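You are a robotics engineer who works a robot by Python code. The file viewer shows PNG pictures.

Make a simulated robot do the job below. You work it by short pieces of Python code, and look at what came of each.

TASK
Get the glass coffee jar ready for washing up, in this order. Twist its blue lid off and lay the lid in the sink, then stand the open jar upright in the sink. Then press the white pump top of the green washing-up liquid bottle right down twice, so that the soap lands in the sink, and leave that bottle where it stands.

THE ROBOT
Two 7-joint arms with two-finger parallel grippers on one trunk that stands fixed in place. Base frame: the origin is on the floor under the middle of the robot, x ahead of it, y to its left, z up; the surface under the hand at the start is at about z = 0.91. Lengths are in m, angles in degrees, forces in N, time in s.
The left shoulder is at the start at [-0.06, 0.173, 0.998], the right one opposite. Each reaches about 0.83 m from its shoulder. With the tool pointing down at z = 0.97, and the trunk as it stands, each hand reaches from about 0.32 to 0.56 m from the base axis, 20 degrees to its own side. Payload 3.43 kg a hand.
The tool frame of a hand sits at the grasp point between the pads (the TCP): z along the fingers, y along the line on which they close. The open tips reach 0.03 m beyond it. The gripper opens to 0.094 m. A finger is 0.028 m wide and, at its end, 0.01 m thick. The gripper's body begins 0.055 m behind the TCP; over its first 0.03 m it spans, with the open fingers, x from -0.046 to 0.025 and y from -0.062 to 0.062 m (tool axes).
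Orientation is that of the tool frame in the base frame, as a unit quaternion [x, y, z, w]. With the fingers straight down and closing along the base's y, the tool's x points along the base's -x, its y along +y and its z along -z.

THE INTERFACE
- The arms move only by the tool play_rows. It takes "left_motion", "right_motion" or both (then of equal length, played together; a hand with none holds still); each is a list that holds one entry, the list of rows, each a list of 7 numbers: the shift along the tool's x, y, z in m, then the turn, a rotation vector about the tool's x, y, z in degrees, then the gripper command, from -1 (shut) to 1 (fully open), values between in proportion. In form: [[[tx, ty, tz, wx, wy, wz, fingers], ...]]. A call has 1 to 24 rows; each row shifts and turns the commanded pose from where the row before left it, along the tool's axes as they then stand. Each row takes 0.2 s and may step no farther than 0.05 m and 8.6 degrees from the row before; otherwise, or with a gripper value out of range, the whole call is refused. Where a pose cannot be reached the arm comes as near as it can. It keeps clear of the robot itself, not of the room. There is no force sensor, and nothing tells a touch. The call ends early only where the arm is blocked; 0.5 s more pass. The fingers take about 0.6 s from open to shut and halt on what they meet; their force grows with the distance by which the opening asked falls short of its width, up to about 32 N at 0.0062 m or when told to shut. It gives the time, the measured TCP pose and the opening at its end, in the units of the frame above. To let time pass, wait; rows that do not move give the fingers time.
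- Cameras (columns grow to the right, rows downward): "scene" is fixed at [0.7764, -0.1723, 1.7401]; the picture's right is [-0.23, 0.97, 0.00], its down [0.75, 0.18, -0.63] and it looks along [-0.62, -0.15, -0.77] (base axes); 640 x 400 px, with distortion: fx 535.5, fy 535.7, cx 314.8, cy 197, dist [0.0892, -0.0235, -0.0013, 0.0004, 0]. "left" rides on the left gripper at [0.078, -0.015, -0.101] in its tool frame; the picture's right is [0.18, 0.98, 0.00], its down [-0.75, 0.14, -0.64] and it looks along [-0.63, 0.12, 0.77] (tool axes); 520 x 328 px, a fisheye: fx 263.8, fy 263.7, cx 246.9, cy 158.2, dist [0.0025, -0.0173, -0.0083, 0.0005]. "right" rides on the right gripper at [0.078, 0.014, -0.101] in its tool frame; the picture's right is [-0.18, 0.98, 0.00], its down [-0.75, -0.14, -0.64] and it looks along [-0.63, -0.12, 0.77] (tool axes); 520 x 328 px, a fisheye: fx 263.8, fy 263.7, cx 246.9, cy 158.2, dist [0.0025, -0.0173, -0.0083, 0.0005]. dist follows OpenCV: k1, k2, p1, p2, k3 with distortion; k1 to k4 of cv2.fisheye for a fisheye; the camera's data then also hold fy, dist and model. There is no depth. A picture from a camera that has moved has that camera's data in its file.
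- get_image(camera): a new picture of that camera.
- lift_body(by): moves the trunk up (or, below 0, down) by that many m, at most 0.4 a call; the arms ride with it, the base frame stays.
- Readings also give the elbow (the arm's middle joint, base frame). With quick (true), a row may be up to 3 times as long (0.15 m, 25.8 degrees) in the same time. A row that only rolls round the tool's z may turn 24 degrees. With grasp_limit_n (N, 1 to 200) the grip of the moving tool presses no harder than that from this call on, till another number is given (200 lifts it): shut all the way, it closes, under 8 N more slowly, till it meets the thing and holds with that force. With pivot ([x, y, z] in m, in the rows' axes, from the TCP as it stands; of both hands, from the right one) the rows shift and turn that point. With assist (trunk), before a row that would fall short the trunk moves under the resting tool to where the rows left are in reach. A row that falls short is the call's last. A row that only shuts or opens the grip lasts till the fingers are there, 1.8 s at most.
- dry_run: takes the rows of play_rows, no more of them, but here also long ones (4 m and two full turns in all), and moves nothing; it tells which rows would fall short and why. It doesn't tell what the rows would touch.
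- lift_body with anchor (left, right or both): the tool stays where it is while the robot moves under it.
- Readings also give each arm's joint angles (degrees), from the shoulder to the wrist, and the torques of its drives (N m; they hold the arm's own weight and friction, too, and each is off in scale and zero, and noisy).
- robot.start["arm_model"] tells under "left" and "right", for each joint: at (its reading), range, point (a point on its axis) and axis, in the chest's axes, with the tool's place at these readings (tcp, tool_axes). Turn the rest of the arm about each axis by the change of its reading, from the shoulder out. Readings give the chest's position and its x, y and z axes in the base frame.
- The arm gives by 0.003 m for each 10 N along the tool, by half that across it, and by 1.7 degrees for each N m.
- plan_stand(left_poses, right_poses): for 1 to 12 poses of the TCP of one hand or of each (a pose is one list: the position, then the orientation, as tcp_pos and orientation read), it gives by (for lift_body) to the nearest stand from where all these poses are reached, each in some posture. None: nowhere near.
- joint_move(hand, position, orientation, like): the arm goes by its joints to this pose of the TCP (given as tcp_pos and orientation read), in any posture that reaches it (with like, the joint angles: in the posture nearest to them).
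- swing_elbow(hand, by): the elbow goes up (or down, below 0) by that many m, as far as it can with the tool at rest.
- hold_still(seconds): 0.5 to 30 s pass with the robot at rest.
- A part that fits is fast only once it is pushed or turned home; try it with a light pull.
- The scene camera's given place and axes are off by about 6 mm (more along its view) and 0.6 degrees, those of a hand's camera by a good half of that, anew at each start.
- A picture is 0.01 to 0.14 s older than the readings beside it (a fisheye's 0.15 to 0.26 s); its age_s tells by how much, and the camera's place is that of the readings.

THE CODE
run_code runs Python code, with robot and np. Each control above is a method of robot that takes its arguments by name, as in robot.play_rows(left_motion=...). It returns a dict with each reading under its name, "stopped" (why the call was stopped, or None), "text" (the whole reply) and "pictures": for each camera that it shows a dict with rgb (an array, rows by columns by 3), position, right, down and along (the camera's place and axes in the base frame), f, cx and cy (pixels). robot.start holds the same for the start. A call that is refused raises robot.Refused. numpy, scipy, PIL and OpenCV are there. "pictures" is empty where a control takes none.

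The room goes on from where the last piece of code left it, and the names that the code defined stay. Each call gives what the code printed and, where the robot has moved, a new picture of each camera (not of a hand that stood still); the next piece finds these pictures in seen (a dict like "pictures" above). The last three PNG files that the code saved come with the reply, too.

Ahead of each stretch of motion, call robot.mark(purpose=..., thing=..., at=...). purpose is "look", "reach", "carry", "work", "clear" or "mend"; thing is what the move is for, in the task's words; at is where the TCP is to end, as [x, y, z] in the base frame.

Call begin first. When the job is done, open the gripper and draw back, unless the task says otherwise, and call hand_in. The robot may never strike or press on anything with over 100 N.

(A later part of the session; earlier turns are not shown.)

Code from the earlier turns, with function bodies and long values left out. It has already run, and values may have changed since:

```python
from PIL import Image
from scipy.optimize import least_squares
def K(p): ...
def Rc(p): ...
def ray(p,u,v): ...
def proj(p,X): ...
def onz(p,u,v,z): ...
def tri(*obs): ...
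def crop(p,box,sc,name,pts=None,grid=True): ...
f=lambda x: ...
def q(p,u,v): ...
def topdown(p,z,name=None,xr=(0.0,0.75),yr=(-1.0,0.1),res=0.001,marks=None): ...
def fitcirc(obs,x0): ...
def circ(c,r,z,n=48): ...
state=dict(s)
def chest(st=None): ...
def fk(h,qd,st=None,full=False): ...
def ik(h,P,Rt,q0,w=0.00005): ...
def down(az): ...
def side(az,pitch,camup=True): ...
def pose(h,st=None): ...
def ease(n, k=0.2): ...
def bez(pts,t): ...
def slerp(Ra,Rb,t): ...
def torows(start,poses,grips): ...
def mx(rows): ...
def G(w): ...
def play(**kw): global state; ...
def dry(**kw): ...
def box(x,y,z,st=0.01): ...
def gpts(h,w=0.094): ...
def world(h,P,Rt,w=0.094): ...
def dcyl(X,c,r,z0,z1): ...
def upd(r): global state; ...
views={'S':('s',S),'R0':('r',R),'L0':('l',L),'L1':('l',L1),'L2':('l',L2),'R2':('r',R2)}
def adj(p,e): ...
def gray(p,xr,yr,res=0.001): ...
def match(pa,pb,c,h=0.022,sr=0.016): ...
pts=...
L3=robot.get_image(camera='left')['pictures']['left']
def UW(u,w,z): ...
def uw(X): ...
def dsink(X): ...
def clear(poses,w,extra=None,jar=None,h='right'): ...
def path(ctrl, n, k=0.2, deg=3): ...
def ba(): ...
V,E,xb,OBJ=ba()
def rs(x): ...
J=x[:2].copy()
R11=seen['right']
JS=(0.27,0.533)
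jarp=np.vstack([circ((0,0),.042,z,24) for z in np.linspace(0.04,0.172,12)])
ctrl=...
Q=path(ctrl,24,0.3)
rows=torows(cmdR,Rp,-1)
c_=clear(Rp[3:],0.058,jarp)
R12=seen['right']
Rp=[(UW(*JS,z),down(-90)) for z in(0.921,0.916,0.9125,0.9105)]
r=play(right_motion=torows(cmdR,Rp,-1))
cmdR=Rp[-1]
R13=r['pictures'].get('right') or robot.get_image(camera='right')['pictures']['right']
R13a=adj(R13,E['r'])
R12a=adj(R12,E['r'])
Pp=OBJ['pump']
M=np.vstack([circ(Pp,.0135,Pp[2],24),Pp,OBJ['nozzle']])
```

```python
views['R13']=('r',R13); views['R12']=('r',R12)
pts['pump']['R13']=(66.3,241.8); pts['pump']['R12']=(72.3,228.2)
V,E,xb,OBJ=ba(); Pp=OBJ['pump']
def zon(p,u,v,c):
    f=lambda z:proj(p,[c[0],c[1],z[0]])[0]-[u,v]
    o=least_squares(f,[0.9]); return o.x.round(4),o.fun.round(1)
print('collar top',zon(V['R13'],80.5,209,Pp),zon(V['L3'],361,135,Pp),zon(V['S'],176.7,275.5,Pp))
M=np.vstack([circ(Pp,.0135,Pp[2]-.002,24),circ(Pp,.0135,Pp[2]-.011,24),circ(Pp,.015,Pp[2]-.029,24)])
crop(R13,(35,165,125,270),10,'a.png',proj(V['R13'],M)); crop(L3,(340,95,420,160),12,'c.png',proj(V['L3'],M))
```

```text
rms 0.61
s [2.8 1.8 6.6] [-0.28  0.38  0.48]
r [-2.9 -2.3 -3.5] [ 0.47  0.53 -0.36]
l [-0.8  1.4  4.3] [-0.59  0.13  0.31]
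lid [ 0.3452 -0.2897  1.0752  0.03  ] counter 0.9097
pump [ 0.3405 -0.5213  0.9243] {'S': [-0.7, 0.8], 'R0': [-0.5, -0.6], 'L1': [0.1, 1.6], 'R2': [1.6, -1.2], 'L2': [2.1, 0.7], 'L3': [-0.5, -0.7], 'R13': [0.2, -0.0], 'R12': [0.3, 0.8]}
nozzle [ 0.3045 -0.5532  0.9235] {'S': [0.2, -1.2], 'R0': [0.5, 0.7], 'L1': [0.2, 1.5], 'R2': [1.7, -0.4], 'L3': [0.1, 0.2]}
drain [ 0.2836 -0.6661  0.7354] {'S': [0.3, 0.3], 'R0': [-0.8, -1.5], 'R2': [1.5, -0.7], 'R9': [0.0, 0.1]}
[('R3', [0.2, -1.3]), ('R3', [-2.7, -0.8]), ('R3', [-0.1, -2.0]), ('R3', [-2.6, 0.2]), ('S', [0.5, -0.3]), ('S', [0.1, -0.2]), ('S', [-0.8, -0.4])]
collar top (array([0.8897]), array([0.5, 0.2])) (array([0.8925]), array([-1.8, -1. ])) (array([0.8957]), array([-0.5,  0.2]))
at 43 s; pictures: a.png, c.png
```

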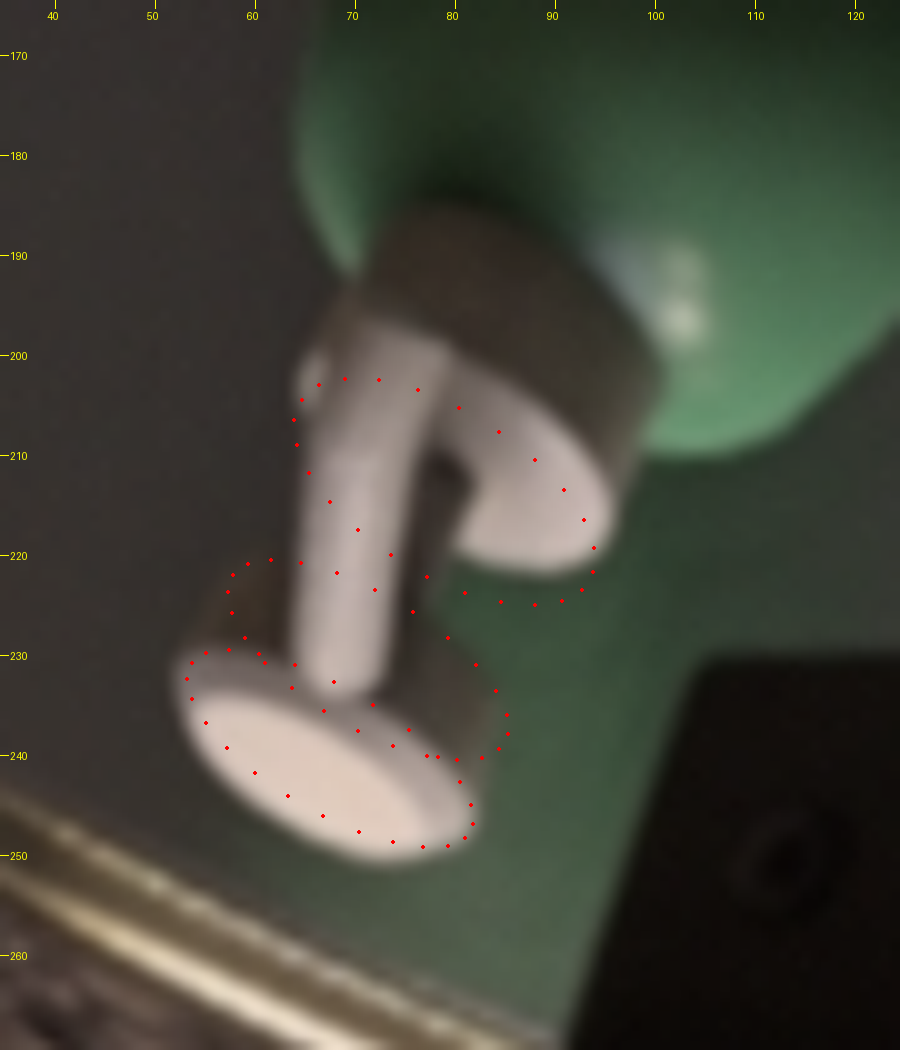

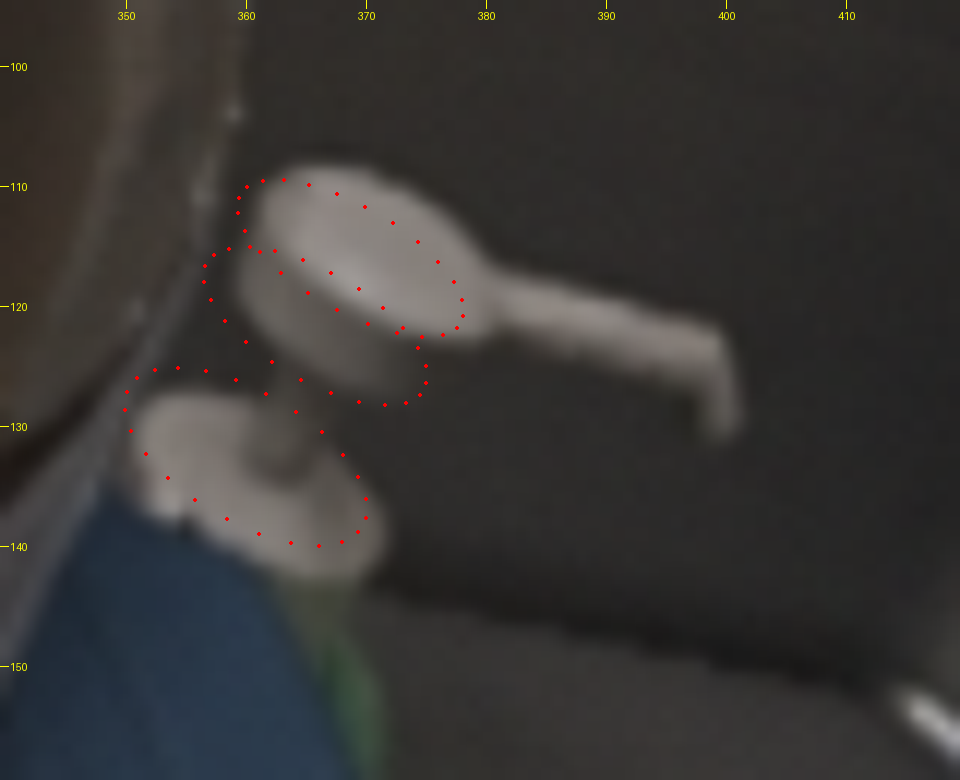

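```python
B=Pp[:2].copy(); AZP=-150
Rp1=[(UW(*JS,z),down(-90)) for z in(0.9115,0.9125,0.914)]
rows1=torows(cmdR,Rp1,[G(.066),G(.078),G(.078)])
ctrl=[np.r_[UW(*JS,0.914),-90],np.r_[UW(*JS,0.95),-90],np.r_[UW(*JS,0.985),-100],np.r_[UW(.19,.565,1.0),-128],np.r_[B,0.995,AZP],np.r_[B,0.969,AZP]]
Q=path(ctrl,15,0.25); Rp2=[(x[:3],down(x[3])) for x in Q]
g=[G(.078) if x[2]<0.955 and i<8 else None for i,x in enumerate(Q)]; k=g.index(None)
g=g[:k]+list(np.linspace(G(.06),-1,4))+[-1]*(len(Q)-k-4)
rows2=torows(Rp1[-1],Rp2,g); print(mx(rows2),k); print(np.c_[uw(Q[:,:3]),Q[:,3],g].round(3))
Jn=UW(*JS,0)[:2]
print(clear(Rp2[:k+3],0.078),clear(Rp2[k+3:],0.03),'jar',[round(dcyl(world('right',*a,0.078 if i<k else 0.04),Jn,.03,.8,.903),3) for i,a in enumerate(Rp2)])
r=dry(right_motion=rows1+rows2)
```

```text
(15, np.float64(0.0189), np.float64(7.07)) 3
[[ 2.70000e-01  5.33000e-01  9.19000e-01 -9.00390e+01  6.60000e-01]
 [ 2.70000e-01  5.33000e-01  9.30000e-01 -9.03650e+01  6.60000e-01]
 [ 2.69000e-01  5.33000e-01  9.45000e-01 -9.16720e+01  6.60000e-01]
 [ 2.66000e-01  5.34000e-01  9.64000e-01 -9.54470e+01  2.77000e-01]
 [ 2.56000e-01  5.38000e-01  9.79000e-01 -1.02281e+02 -1.49000e-01]
 [ 2.41000e-01  5.45000e-01  9.87000e-01 -1.09353e+02 -5.74000e-01]
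 [ 2.24000e-01  5.52000e-01  9.92000e-01 -1.15828e+02 -1.00000e+00]
 [ 2.07000e-01  5.60000e-01  9.95000e-01 -1.21934e+02 -1.00000e+00]
 [ 1.91000e-01  5.69000e-01  9.96000e-01 -1.27817e+02 -1.00000e+00]
 [ 1.74000e-01  5.79000e-01  9.96000e-01 -1.33560e+02 -1.00000e+00]
 [ 1.58000e-01  5.89000e-01  9.95000e-01 -1.39192e+02 -1.00000e+00]
 [ 1.43000e-01  5.99000e-01  9.91000e-01 -1.44620e+02 -1.00000e+00]
 [ 1.32000e-01  6.06000e-01  9.83000e-01 -1.48422e+02 -1.00000e+00]
 [ 1.28000e-01  6.09000e-01  9.74000e-01 -1.49830e+02 -1.00000e+00]
 [ 1.28000e-01  6.09000e-01  9.69000e-01 -1.50000e+02 -1.00000e+00]]
{'sink': 0.026, 'tap': 0.056, 'bottle': 0.041, 'jar': 9.0} {'sink': 0.066, 'tap': 0.05, 'bottle': 0.009, 'jar': 9.0} jar [np.float64(0.009), np.float64(0.009), np.float64(0.015), np.float64(0.031), np.float64(0.046), np.float64(0.054), np.float64(0.059), np.float64(0.063), np.float64(0.071), np.float64(0.082), np.float64(0.096), np.float64(0.11), np.float64(0.118), np.float64(0.12), np.float64(0.119)]
every row is in reach
at 43 s; pictures: scene
```

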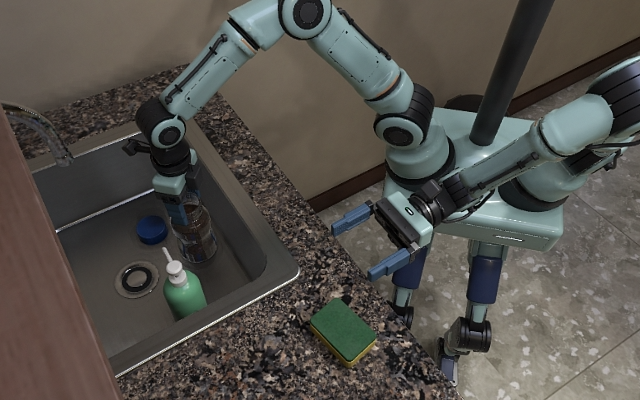

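```python
g=[G(.078)]*5+list(np.linspace(G(.06),-1,4))+[-1]*6
rows2=torows(Rp1[-1],Rp2,g)
robot.mark(purpose='clear',thing='open glass coffee jar',at=UW(*JS,0.96).tolist())
r=play(right_motion=rows1)
if r['right_finger_gap']>0.072:
    robot.mark(purpose='reach',thing='white pump top of the green washing-up liquid bottle',at=[float(B[0]),float(B[1]),0.969])
    r=play(right_motion=rows2); cmdR=Rp2[-1]
```

```text
t: 44.1
left_tcp_pos: [0.2706, -0.1994, 0.9999]
left_orientation: [0.671, -0.276, 0.636, 0.264]
left_finger_gap: 0.0942
left_joint angles: [-42.9, 34.4, 9.6, 137.1, 8.3, -70.9, 153.1]
left_joint torques: [-3.54, -10.89, 2.81, -3.8, -0.49, -1.06, -0.02]
left_elbow: [0.1262, 0.1191, 1.2574]
right_tcp_pos: [0.1849, -0.5683, 0.9139]
right_orientation: [-0.706, 0.708, 0.001, 0.0]
right_finger_gap: 0.0784
right_joint angles: [94.8, 13.8, 48.6, 92.5, -19.7, 58.7, -132.8]
right_joint torques: [0.19, -17.42, 3.69, -5.58, 0.22, 0.12, -0.1]
right_elbow: [-0.0078, -0.3728, 1.2466]
right joints allow a turn about the tool's z of: [310.0, -70.0]
trunk travel left (down, up): [-0.275, 0.06]
chest position: [-0.088, -0.001, 1.0026]
chest axes: [[0.9891, 0.0, -0.1473], [0.0, 1.0, 0.0], [0.1473, 0.0, 0.9891]]
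t: 47.4
left_tcp_pos: [0.2706, -0.1993, 0.9999]
left_orientation: [0.671, -0.275, 0.636, 0.263]
left_finger_gap: 0.0942
left_joint angles: [-42.9, 34.5, 9.6, 137.1, 8.3, -71.0, 153.2]
left_joint torques: [-3.6, -10.88, 2.76, -3.78, -0.51, -1.06, -0.02]
left_elbow: [0.1325, 0.117, 1.2538]
right_tcp_pos: [0.3397, -0.5212, 0.9689]
right_orientation: [-0.256, 0.967, 0.004, 0.0]
right_finger_gap: 0.0001
right_joint angles: [60.9, 25.6, 43.5, 65.9, -32.3, 79.6, -52.3]
right_joint torques: [-2.06, -22.48, 5.34, -4.9, 0.18, -0.04, -0.04]
right_elbow: [0.0702, -0.3931, 1.1997]
right joints allow a turn about the tool's z of: [240.0, -130.0]
trunk travel left (down, up): [-0.275, 0.06]
chest position: [-0.0879, -0.001, 1.003]
chest axes: [[0.9891, 0.0, -0.147], [0.0, 1.0, 0.0], [0.147, 0.0, 0.9891]]
at 47 s; pictures: scene, right
```

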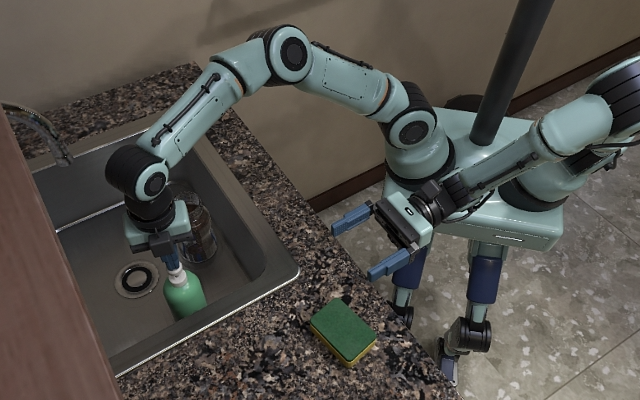

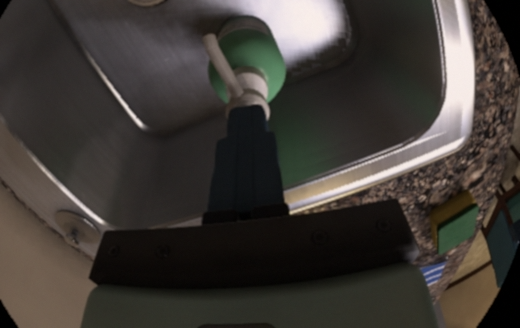

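```python
R14=seen['right']; S14=seen['scene']; L14=robot.get_image(camera='left')['pictures']['left']; st14=dict(state)
pR,rR=pose('right')
ft=pR+np.array([[a,b,.03] for a in(-.014,.014) for b in(-.01,0,.01)])@rR.T
M=np.vstack([circ(Pp,.0135,Pp[2]-.002,24),ft])
crop(R14,(190,10,305,145),9,'a.png',proj(adj(R14,E['r']),M))
crop(L14,(305,45,390,135),11,'b.png',proj(adj(L14,E['l']),M))
crop(S14,(120,200,230,325),9,'c.png',proj(adj(S14,E['s']),M))
```

```text
at 47 s; pictures: a.png, b.png, c.png
```

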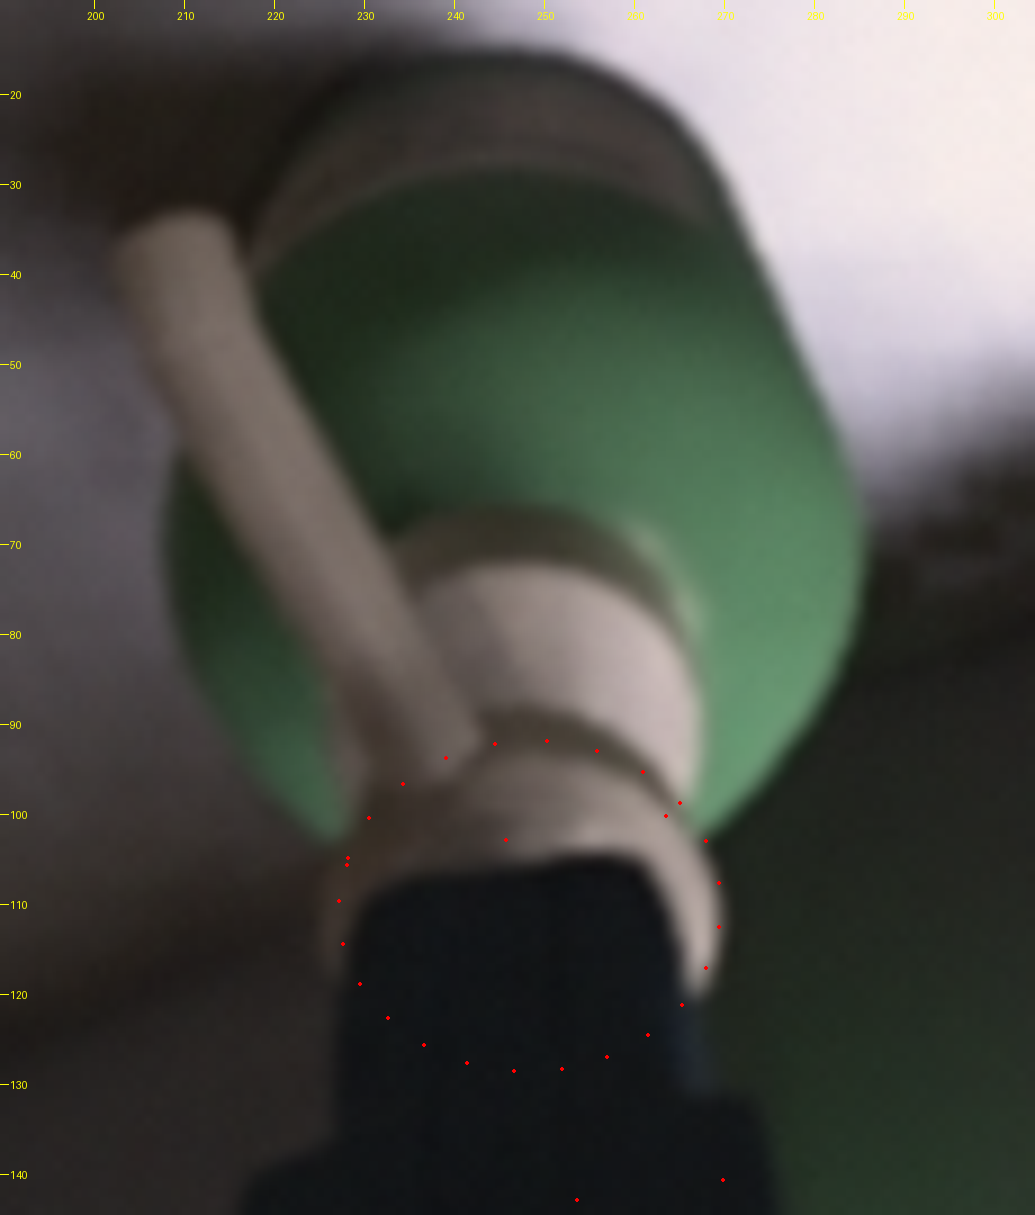

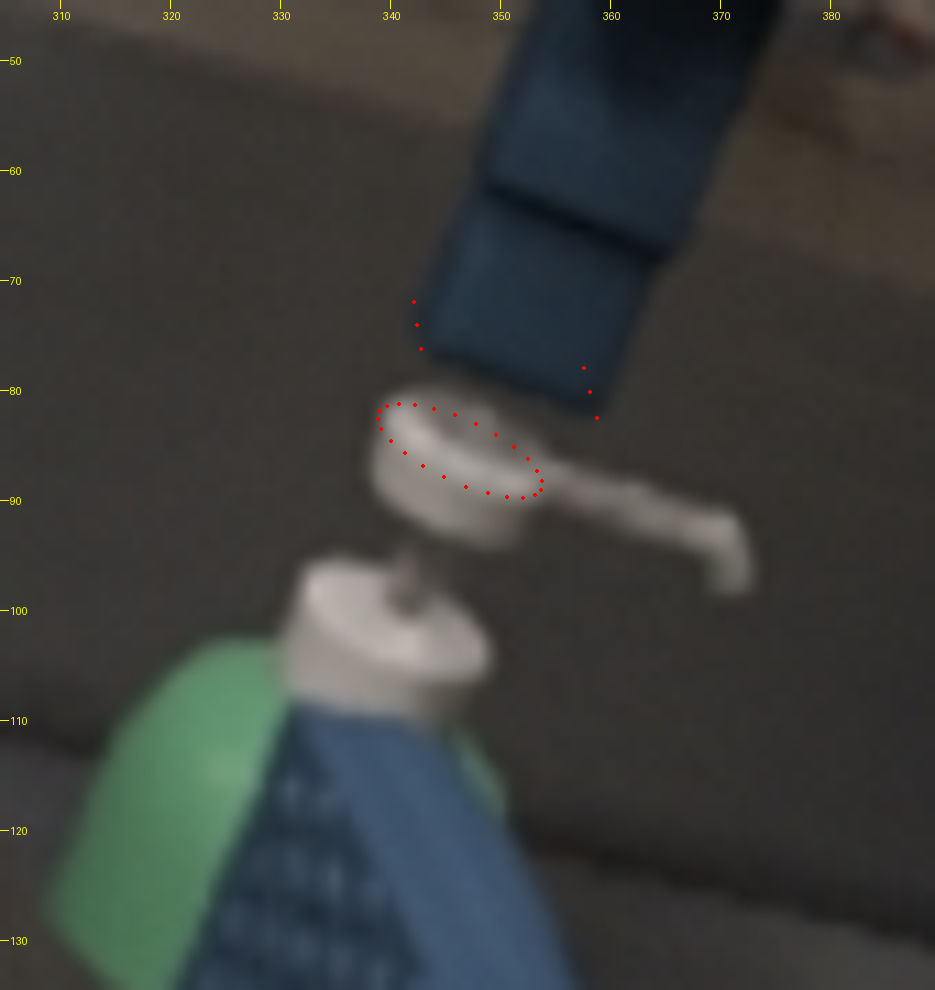

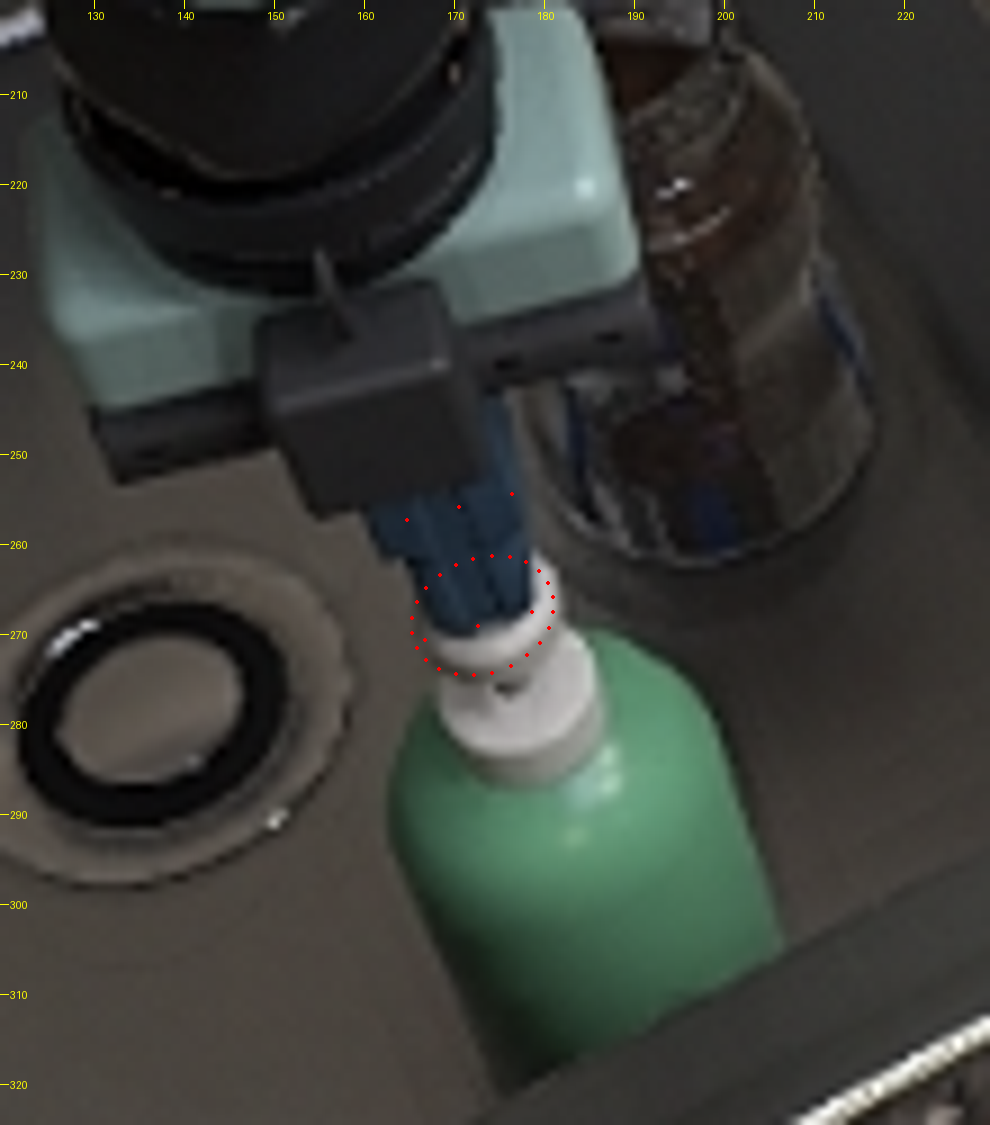

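```python
robot.mark(purpose='work',thing='white pump top of the green washing-up liquid bottle',at=[float(B[0]),float(B[1]),0.934])
Rp=[(np.r_[B,z],down(AZP)) for z in(0.963,0.956,0.950,0.944,0.938,0.933,0.929,0.926)]
r=play(right_motion=torows(cmdR,Rp,-1)); cmdR=Rp[-1]
L15=robot.get_image(camera='left')['pictures']['left']; S15=robot.get_image(camera='scene')['pictures']['scene']
crop(L15,(305,45,390,135),11,'b.png'); crop(S15,(120,200,230,325),9,'c.png')
```

```text
t: 49.3
left_tcp_pos: [0.2689, -0.1982, 0.9997]
left_orientation: [0.671, -0.275, 0.636, 0.264]
left_finger_gap: 0.0942
left_joint angles: [-42.9, 34.6, 9.6, 137.1, 8.3, -71.1, 153.2]
left_joint torques: [-3.51, -10.33, 2.74, -3.81, -0.48, -1.08, -0.03]
left_elbow: [0.1325, 0.117, 1.2538]
right_tcp_pos: [0.3392, -0.5213, 0.9437]
right_orientation: [-0.257, 0.966, -0.004, 0.001]
right_finger_gap: 0.0001
right_joint angles: [61.0, 26.5, 42.2, 69.2, -33.3, 74.8, -51.2]
right_joint torques: [-1.48, 1.99, -0.92, 4.55, 0.88, -0.51, 0.07]
right_elbow: [0.0721, -0.3946, 1.1957]
right joints allow a turn about the tool's z of: [240.0, -130.0]
trunk travel left (down, up): [-0.275, 0.06]
chest position: [-0.0908, 0.0016, 1.0021]
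chest axes: [[0.9894, -0.0003, -0.1452], [0.0, 1.0, -0.0019], [0.1452, 0.0018, 0.9894]]
at 49 s; pictures: scene, right, b.png, c.png
```

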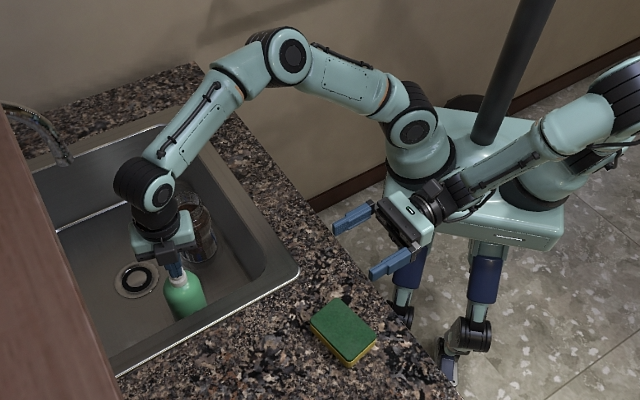

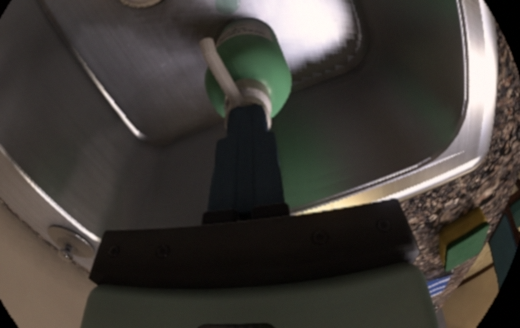

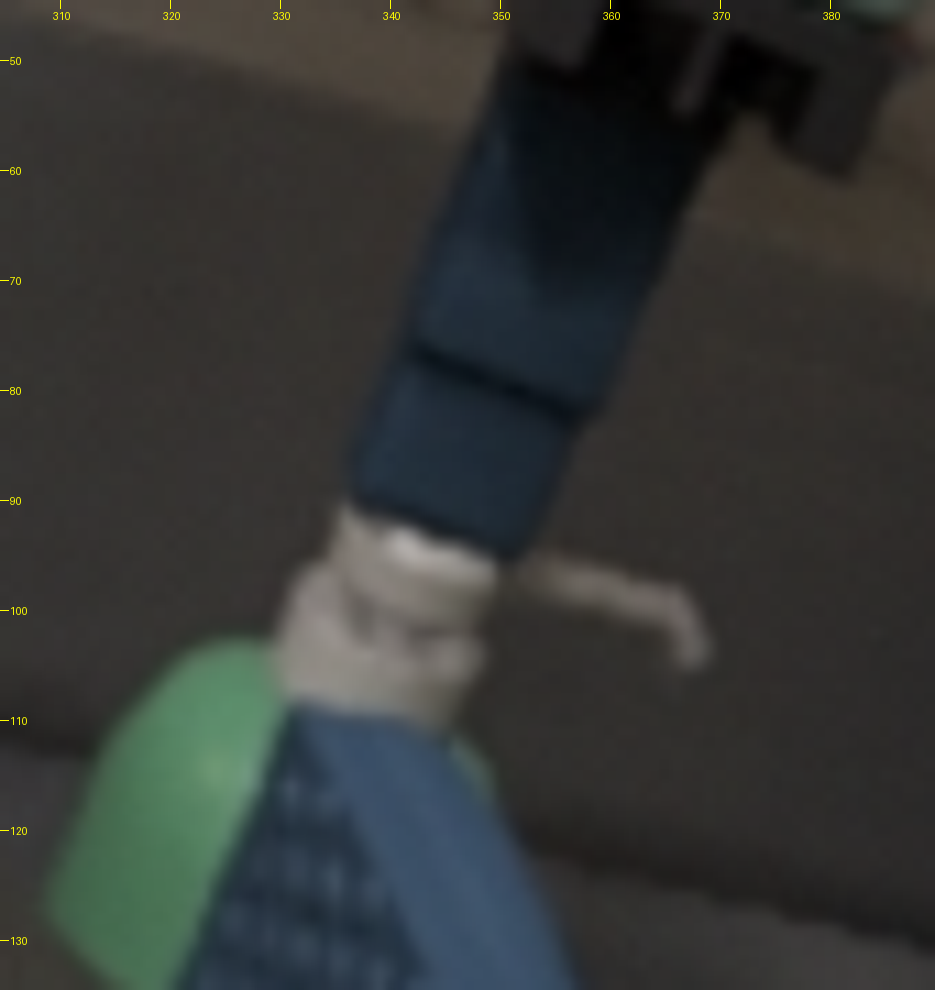

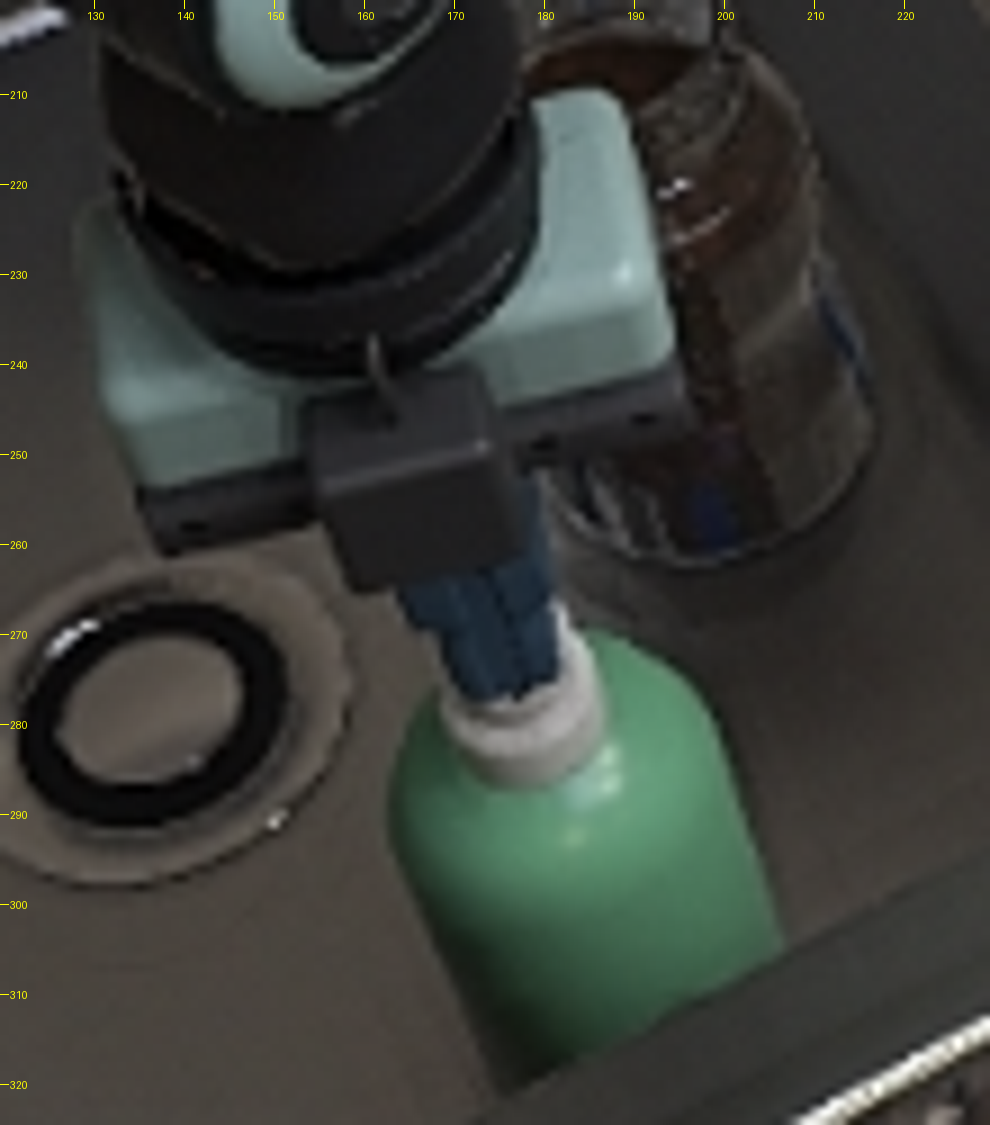

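```python
R15=seen['right']; st15=dict(state)
Rp=[(np.r_[B,z],down(AZP)) for z in(0.923,)]
r=play(right_motion=torows(cmdR,Rp,-1)); cmdR=Rp[-1]
L16=robot.get_image(camera='left')['pictures']['left']; R16=robot.get_image(camera='right')['pictures']['right']
land=np.r_[OBJ['nozzle'][:2],0.741]
print(proj(adj(R16,E['r']),land),proj(V['S'],land))
Image.fromarray(np.hstack([x['rgb'][70:125,320:380] for x in(L14,L15,L16)])).resize((180*9,55*9),Image.BICUBIC).save('a.png')
Image.fromarray(np.clip(np.hstack([x['rgb'][0:140,170:310] for x in(R14,R15,R16)])*1.6,0,255).astype(np.uint8)).resize((420*4,140*4),Image.BICUBIC).save('b.png')
```

```text
t: 49.8
left_tcp_pos: [0.2686, -0.1979, 0.9998]
left_orientation: [0.669, -0.275, 0.637, 0.265]
left_finger_gap: 0.0942
left_joint angles: [-42.9, 34.6, 9.6, 137.1, 8.3, -71.0, 153.2]
left_joint torques: [-3.47, -10.92, 2.66, -3.81, -0.47, -1.07, -0.02]
left_elbow: [0.1293, 0.1169, 1.2528]
right_tcp_pos: [0.3392, -0.5212, 0.9437]
right_orientation: [-0.257, 0.967, -0.006, 0.002]
right_finger_gap: 0.0001
right_joint angles: [60.9, 26.5, 42.2, 69.3, -33.4, 74.7, -51.2]
right_joint torques: [-0.87, 5.24, -1.62, 6.91, 1.07, -0.66, 0.07]
right_elbow: [0.0721, -0.3946, 1.1957]
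right joints allow a turn about the tool's z of: [240.0, -130.0]
trunk travel left (down, up): [-0.275, 0.06]
chest position: [-0.0911, 0.0019, 1.002]
chest axes: [[0.9894, -0.0003, -0.145], [0.0, 1.0, -0.0022], [0.145, 0.0022, 0.9894]]
[[234.25894504   9.39072306]] [[183.1312017  296.79744213]]
at 50 s; pictures: scene, a.png, b.png
```

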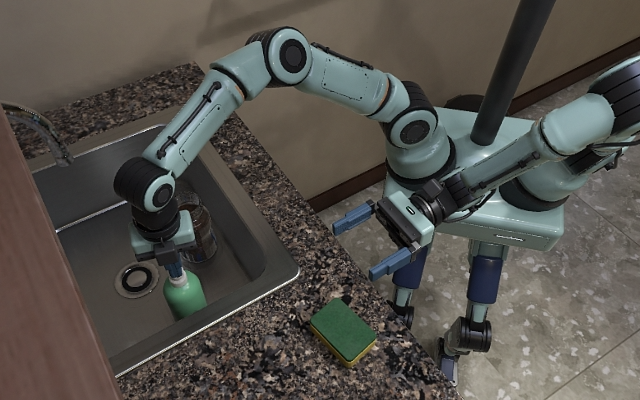

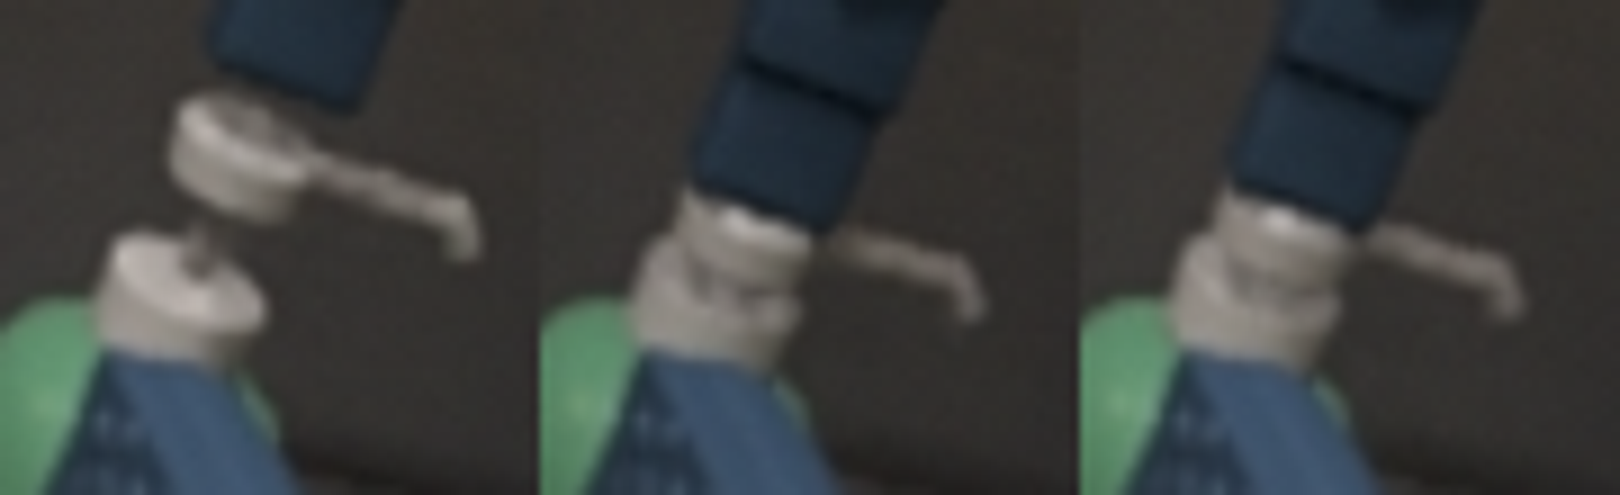

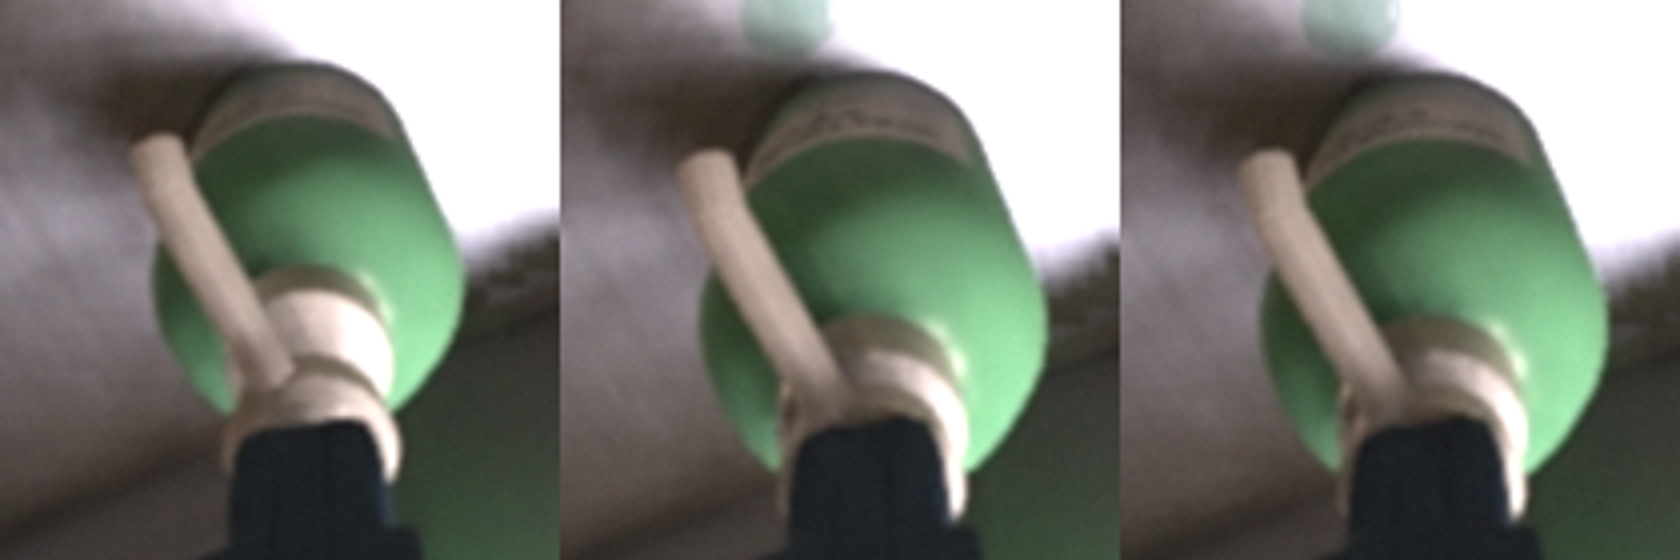

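```python
robot.mark(purpose='work',thing='white pump top of the green washing-up liquid bottle',at=[float(B[0]),float(B[1]),0.964])
Rp=[(np.r_[B,z],down(AZP)) for z in(0.932,0.942,0.952,0.960,0.964)]
r=play(right_motion=torows(cmdR,Rp,-1)); cmdR=Rp[-1]
L17=robot.get_image(camera='left')['pictures']['left']; R17=robot.get_image(camera='right')['pictures']['right']
Image.fromarray(np.hstack([x['rgb'][70:125,320:380] for x in(L14,L16,L17)])).resize((180*9,55*9),Image.BICUBIC).save('a.png')
Image.fromarray(np.clip(np.hstack([x['rgb'][0:140,170:310] for x in(R14,R16,R17)])*1.6,0,255).astype(np.uint8)).resize((420*4,140*4),Image.BICUBIC).save('b.png')
```

```text
t: 51.2
left_tcp_pos: [0.2703, -0.1994, 0.9994]
left_orientation: [0.671, -0.276, 0.636, 0.265]
left_finger_gap: 0.0942
left_joint angles: [-42.9, 34.5, 9.6, 137.1, 8.3, -70.9, 153.1]
left_joint torques: [-3.49, -10.34, 2.77, -3.73, -0.48, -1.08, -0.01]
left_elbow: [0.1305, 0.1162, 1.2568]
right_tcp_pos: [0.3398, -0.5222, 0.9635]
right_orientation: [-0.256, 0.967, 0.003, -0.001]
right_finger_gap: 0.0001
right_joint angles: [60.1, 25.6, 42.0, 66.4, -32.0, 78.7, -52.4]
right_joint torques: [-3.04, -23.21, 5.49, -5.44, 0.12, 0.16, -0.04]
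right_elbow: [0.0728, -0.3926, 1.2017]
right joints allow a turn about the tool's z of: [240.0, -130.0]
trunk travel left (down, up): [-0.275, 0.06]
chest position: [-0.0899, 0.0009, 1.0025]
chest axes: [[0.9891, 0.0, -0.1469], [0.0, 1.0, -0.0001], [0.1469, 0.0001, 0.9891]]
at 51 s; pictures: scene, right, a.png, b.png
```

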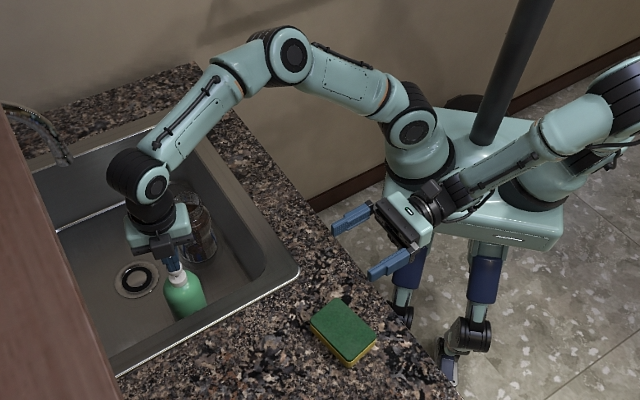

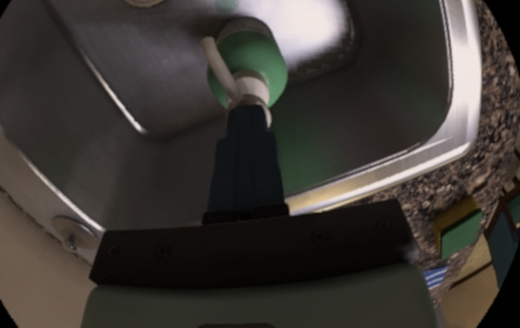

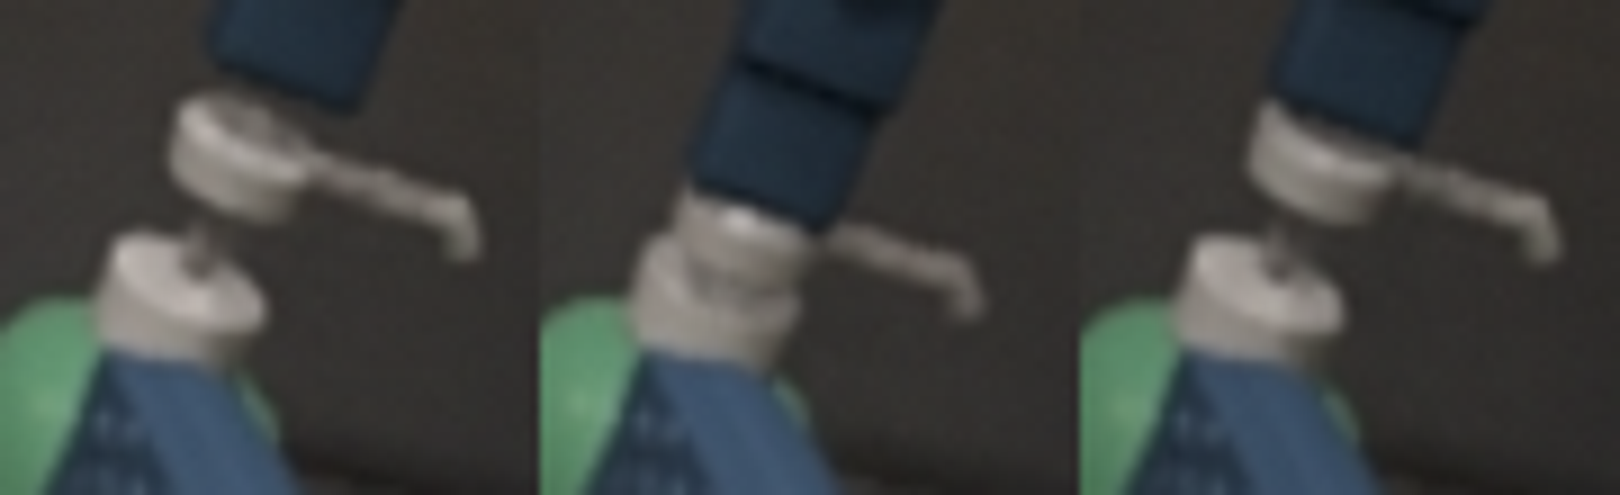

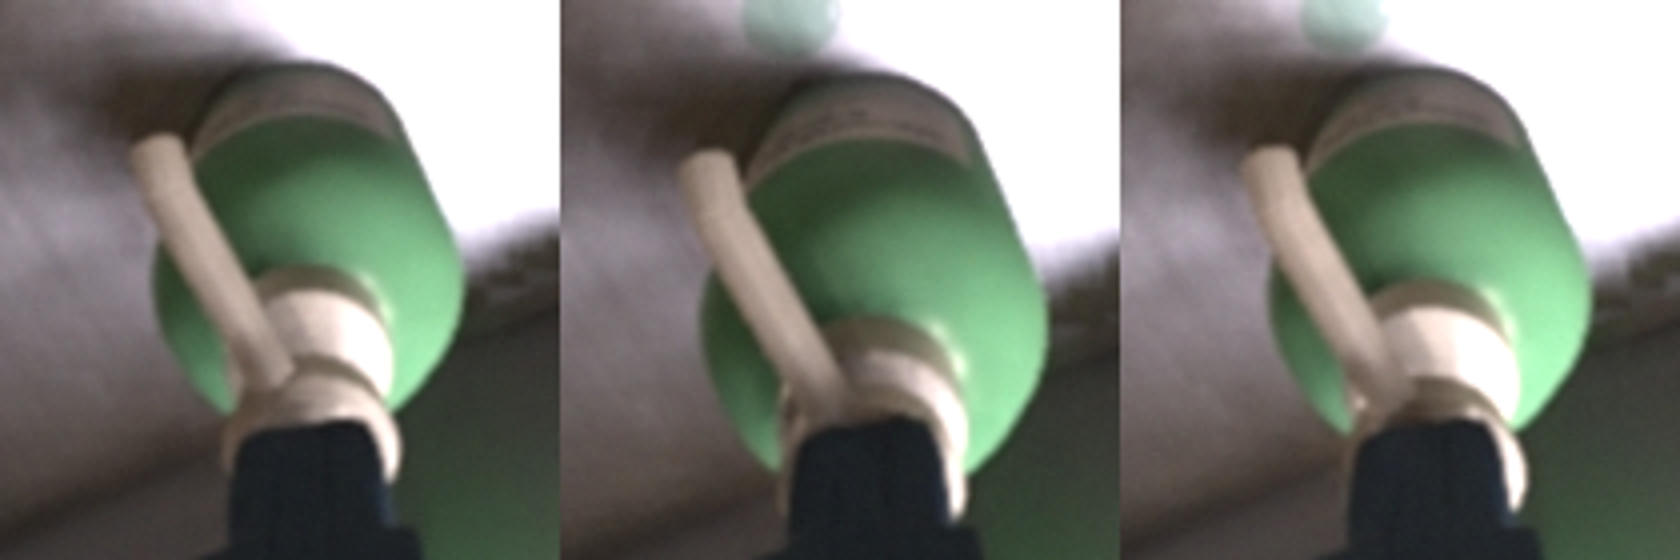

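```python
robot.mark(purpose='work',thing='white pump top of the green washing-up liquid bottle',at=[float(B[0]),float(B[1]),0.9437])
Rp=[(np.r_[B,z],down(AZP)) for z in(0.959,0.953,0.947,0.941,0.935,0.931,0.928)]
r=play(right_motion=torows(cmdR,Rp,-1)); cmdR=Rp[-1]
L18=robot.get_image(camera='left')['pictures']['left']; R18=robot.get_image(camera='right')['pictures']['right']
Image.fromarray(np.hstack([x['rgb'][70:125,320:380] for x in(L16,L17,L18)])).resize((180*9,55*9),Image.BICUBIC).save('a.png')
Image.fromarray(np.clip(np.hstack([x['rgb'][0:140,170:310] for x in(R16,R17,R18)])*1.3,0,255).astype(np.uint8)).resize((420*4,140*4),Image.BICUBIC).save('b.png')
```

```text
t: 52.8
left_tcp_pos: [0.2677, -0.1984, 0.9999]
left_orientation: [0.67, -0.276, 0.636, 0.265]
left_finger_gap: 0.0942
left_joint angles: [-42.9, 34.6, 9.6, 137.1, 8.3, -71.0, 153.2]
left_joint torques: [-3.51, -10.3, 2.79, -3.71, -0.49, -1.1, -0.01]
left_elbow: [0.134, 0.1167, 1.2529]
right_tcp_pos: [0.3397, -0.5206, 0.944]
right_orientation: [-0.256, 0.967, -0.004, 0.001]
right_finger_gap: 0.0001
right_joint angles: [60.4, 26.2, 41.2, 69.3, -32.6, 74.6, -51.5]
right_joint torques: [-0.55, -2.61, -0.41, 4.21, 0.65, -0.07, 0.02]
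right_elbow: [0.0707, -0.396, 1.1988]
right joints allow a turn about the tool's z of: [240.0, -130.0]
trunk travel left (down, up): [-0.275, 0.06]
chest position: [-0.0909, 0.0014, 1.0033]
chest axes: [[0.9894, -0.0002, -0.1455], [0.0, 1.0, -0.0016], [0.1455, 0.0016, 0.9894]]
at 53 s; pictures: scene, right, a.png, b.png
```

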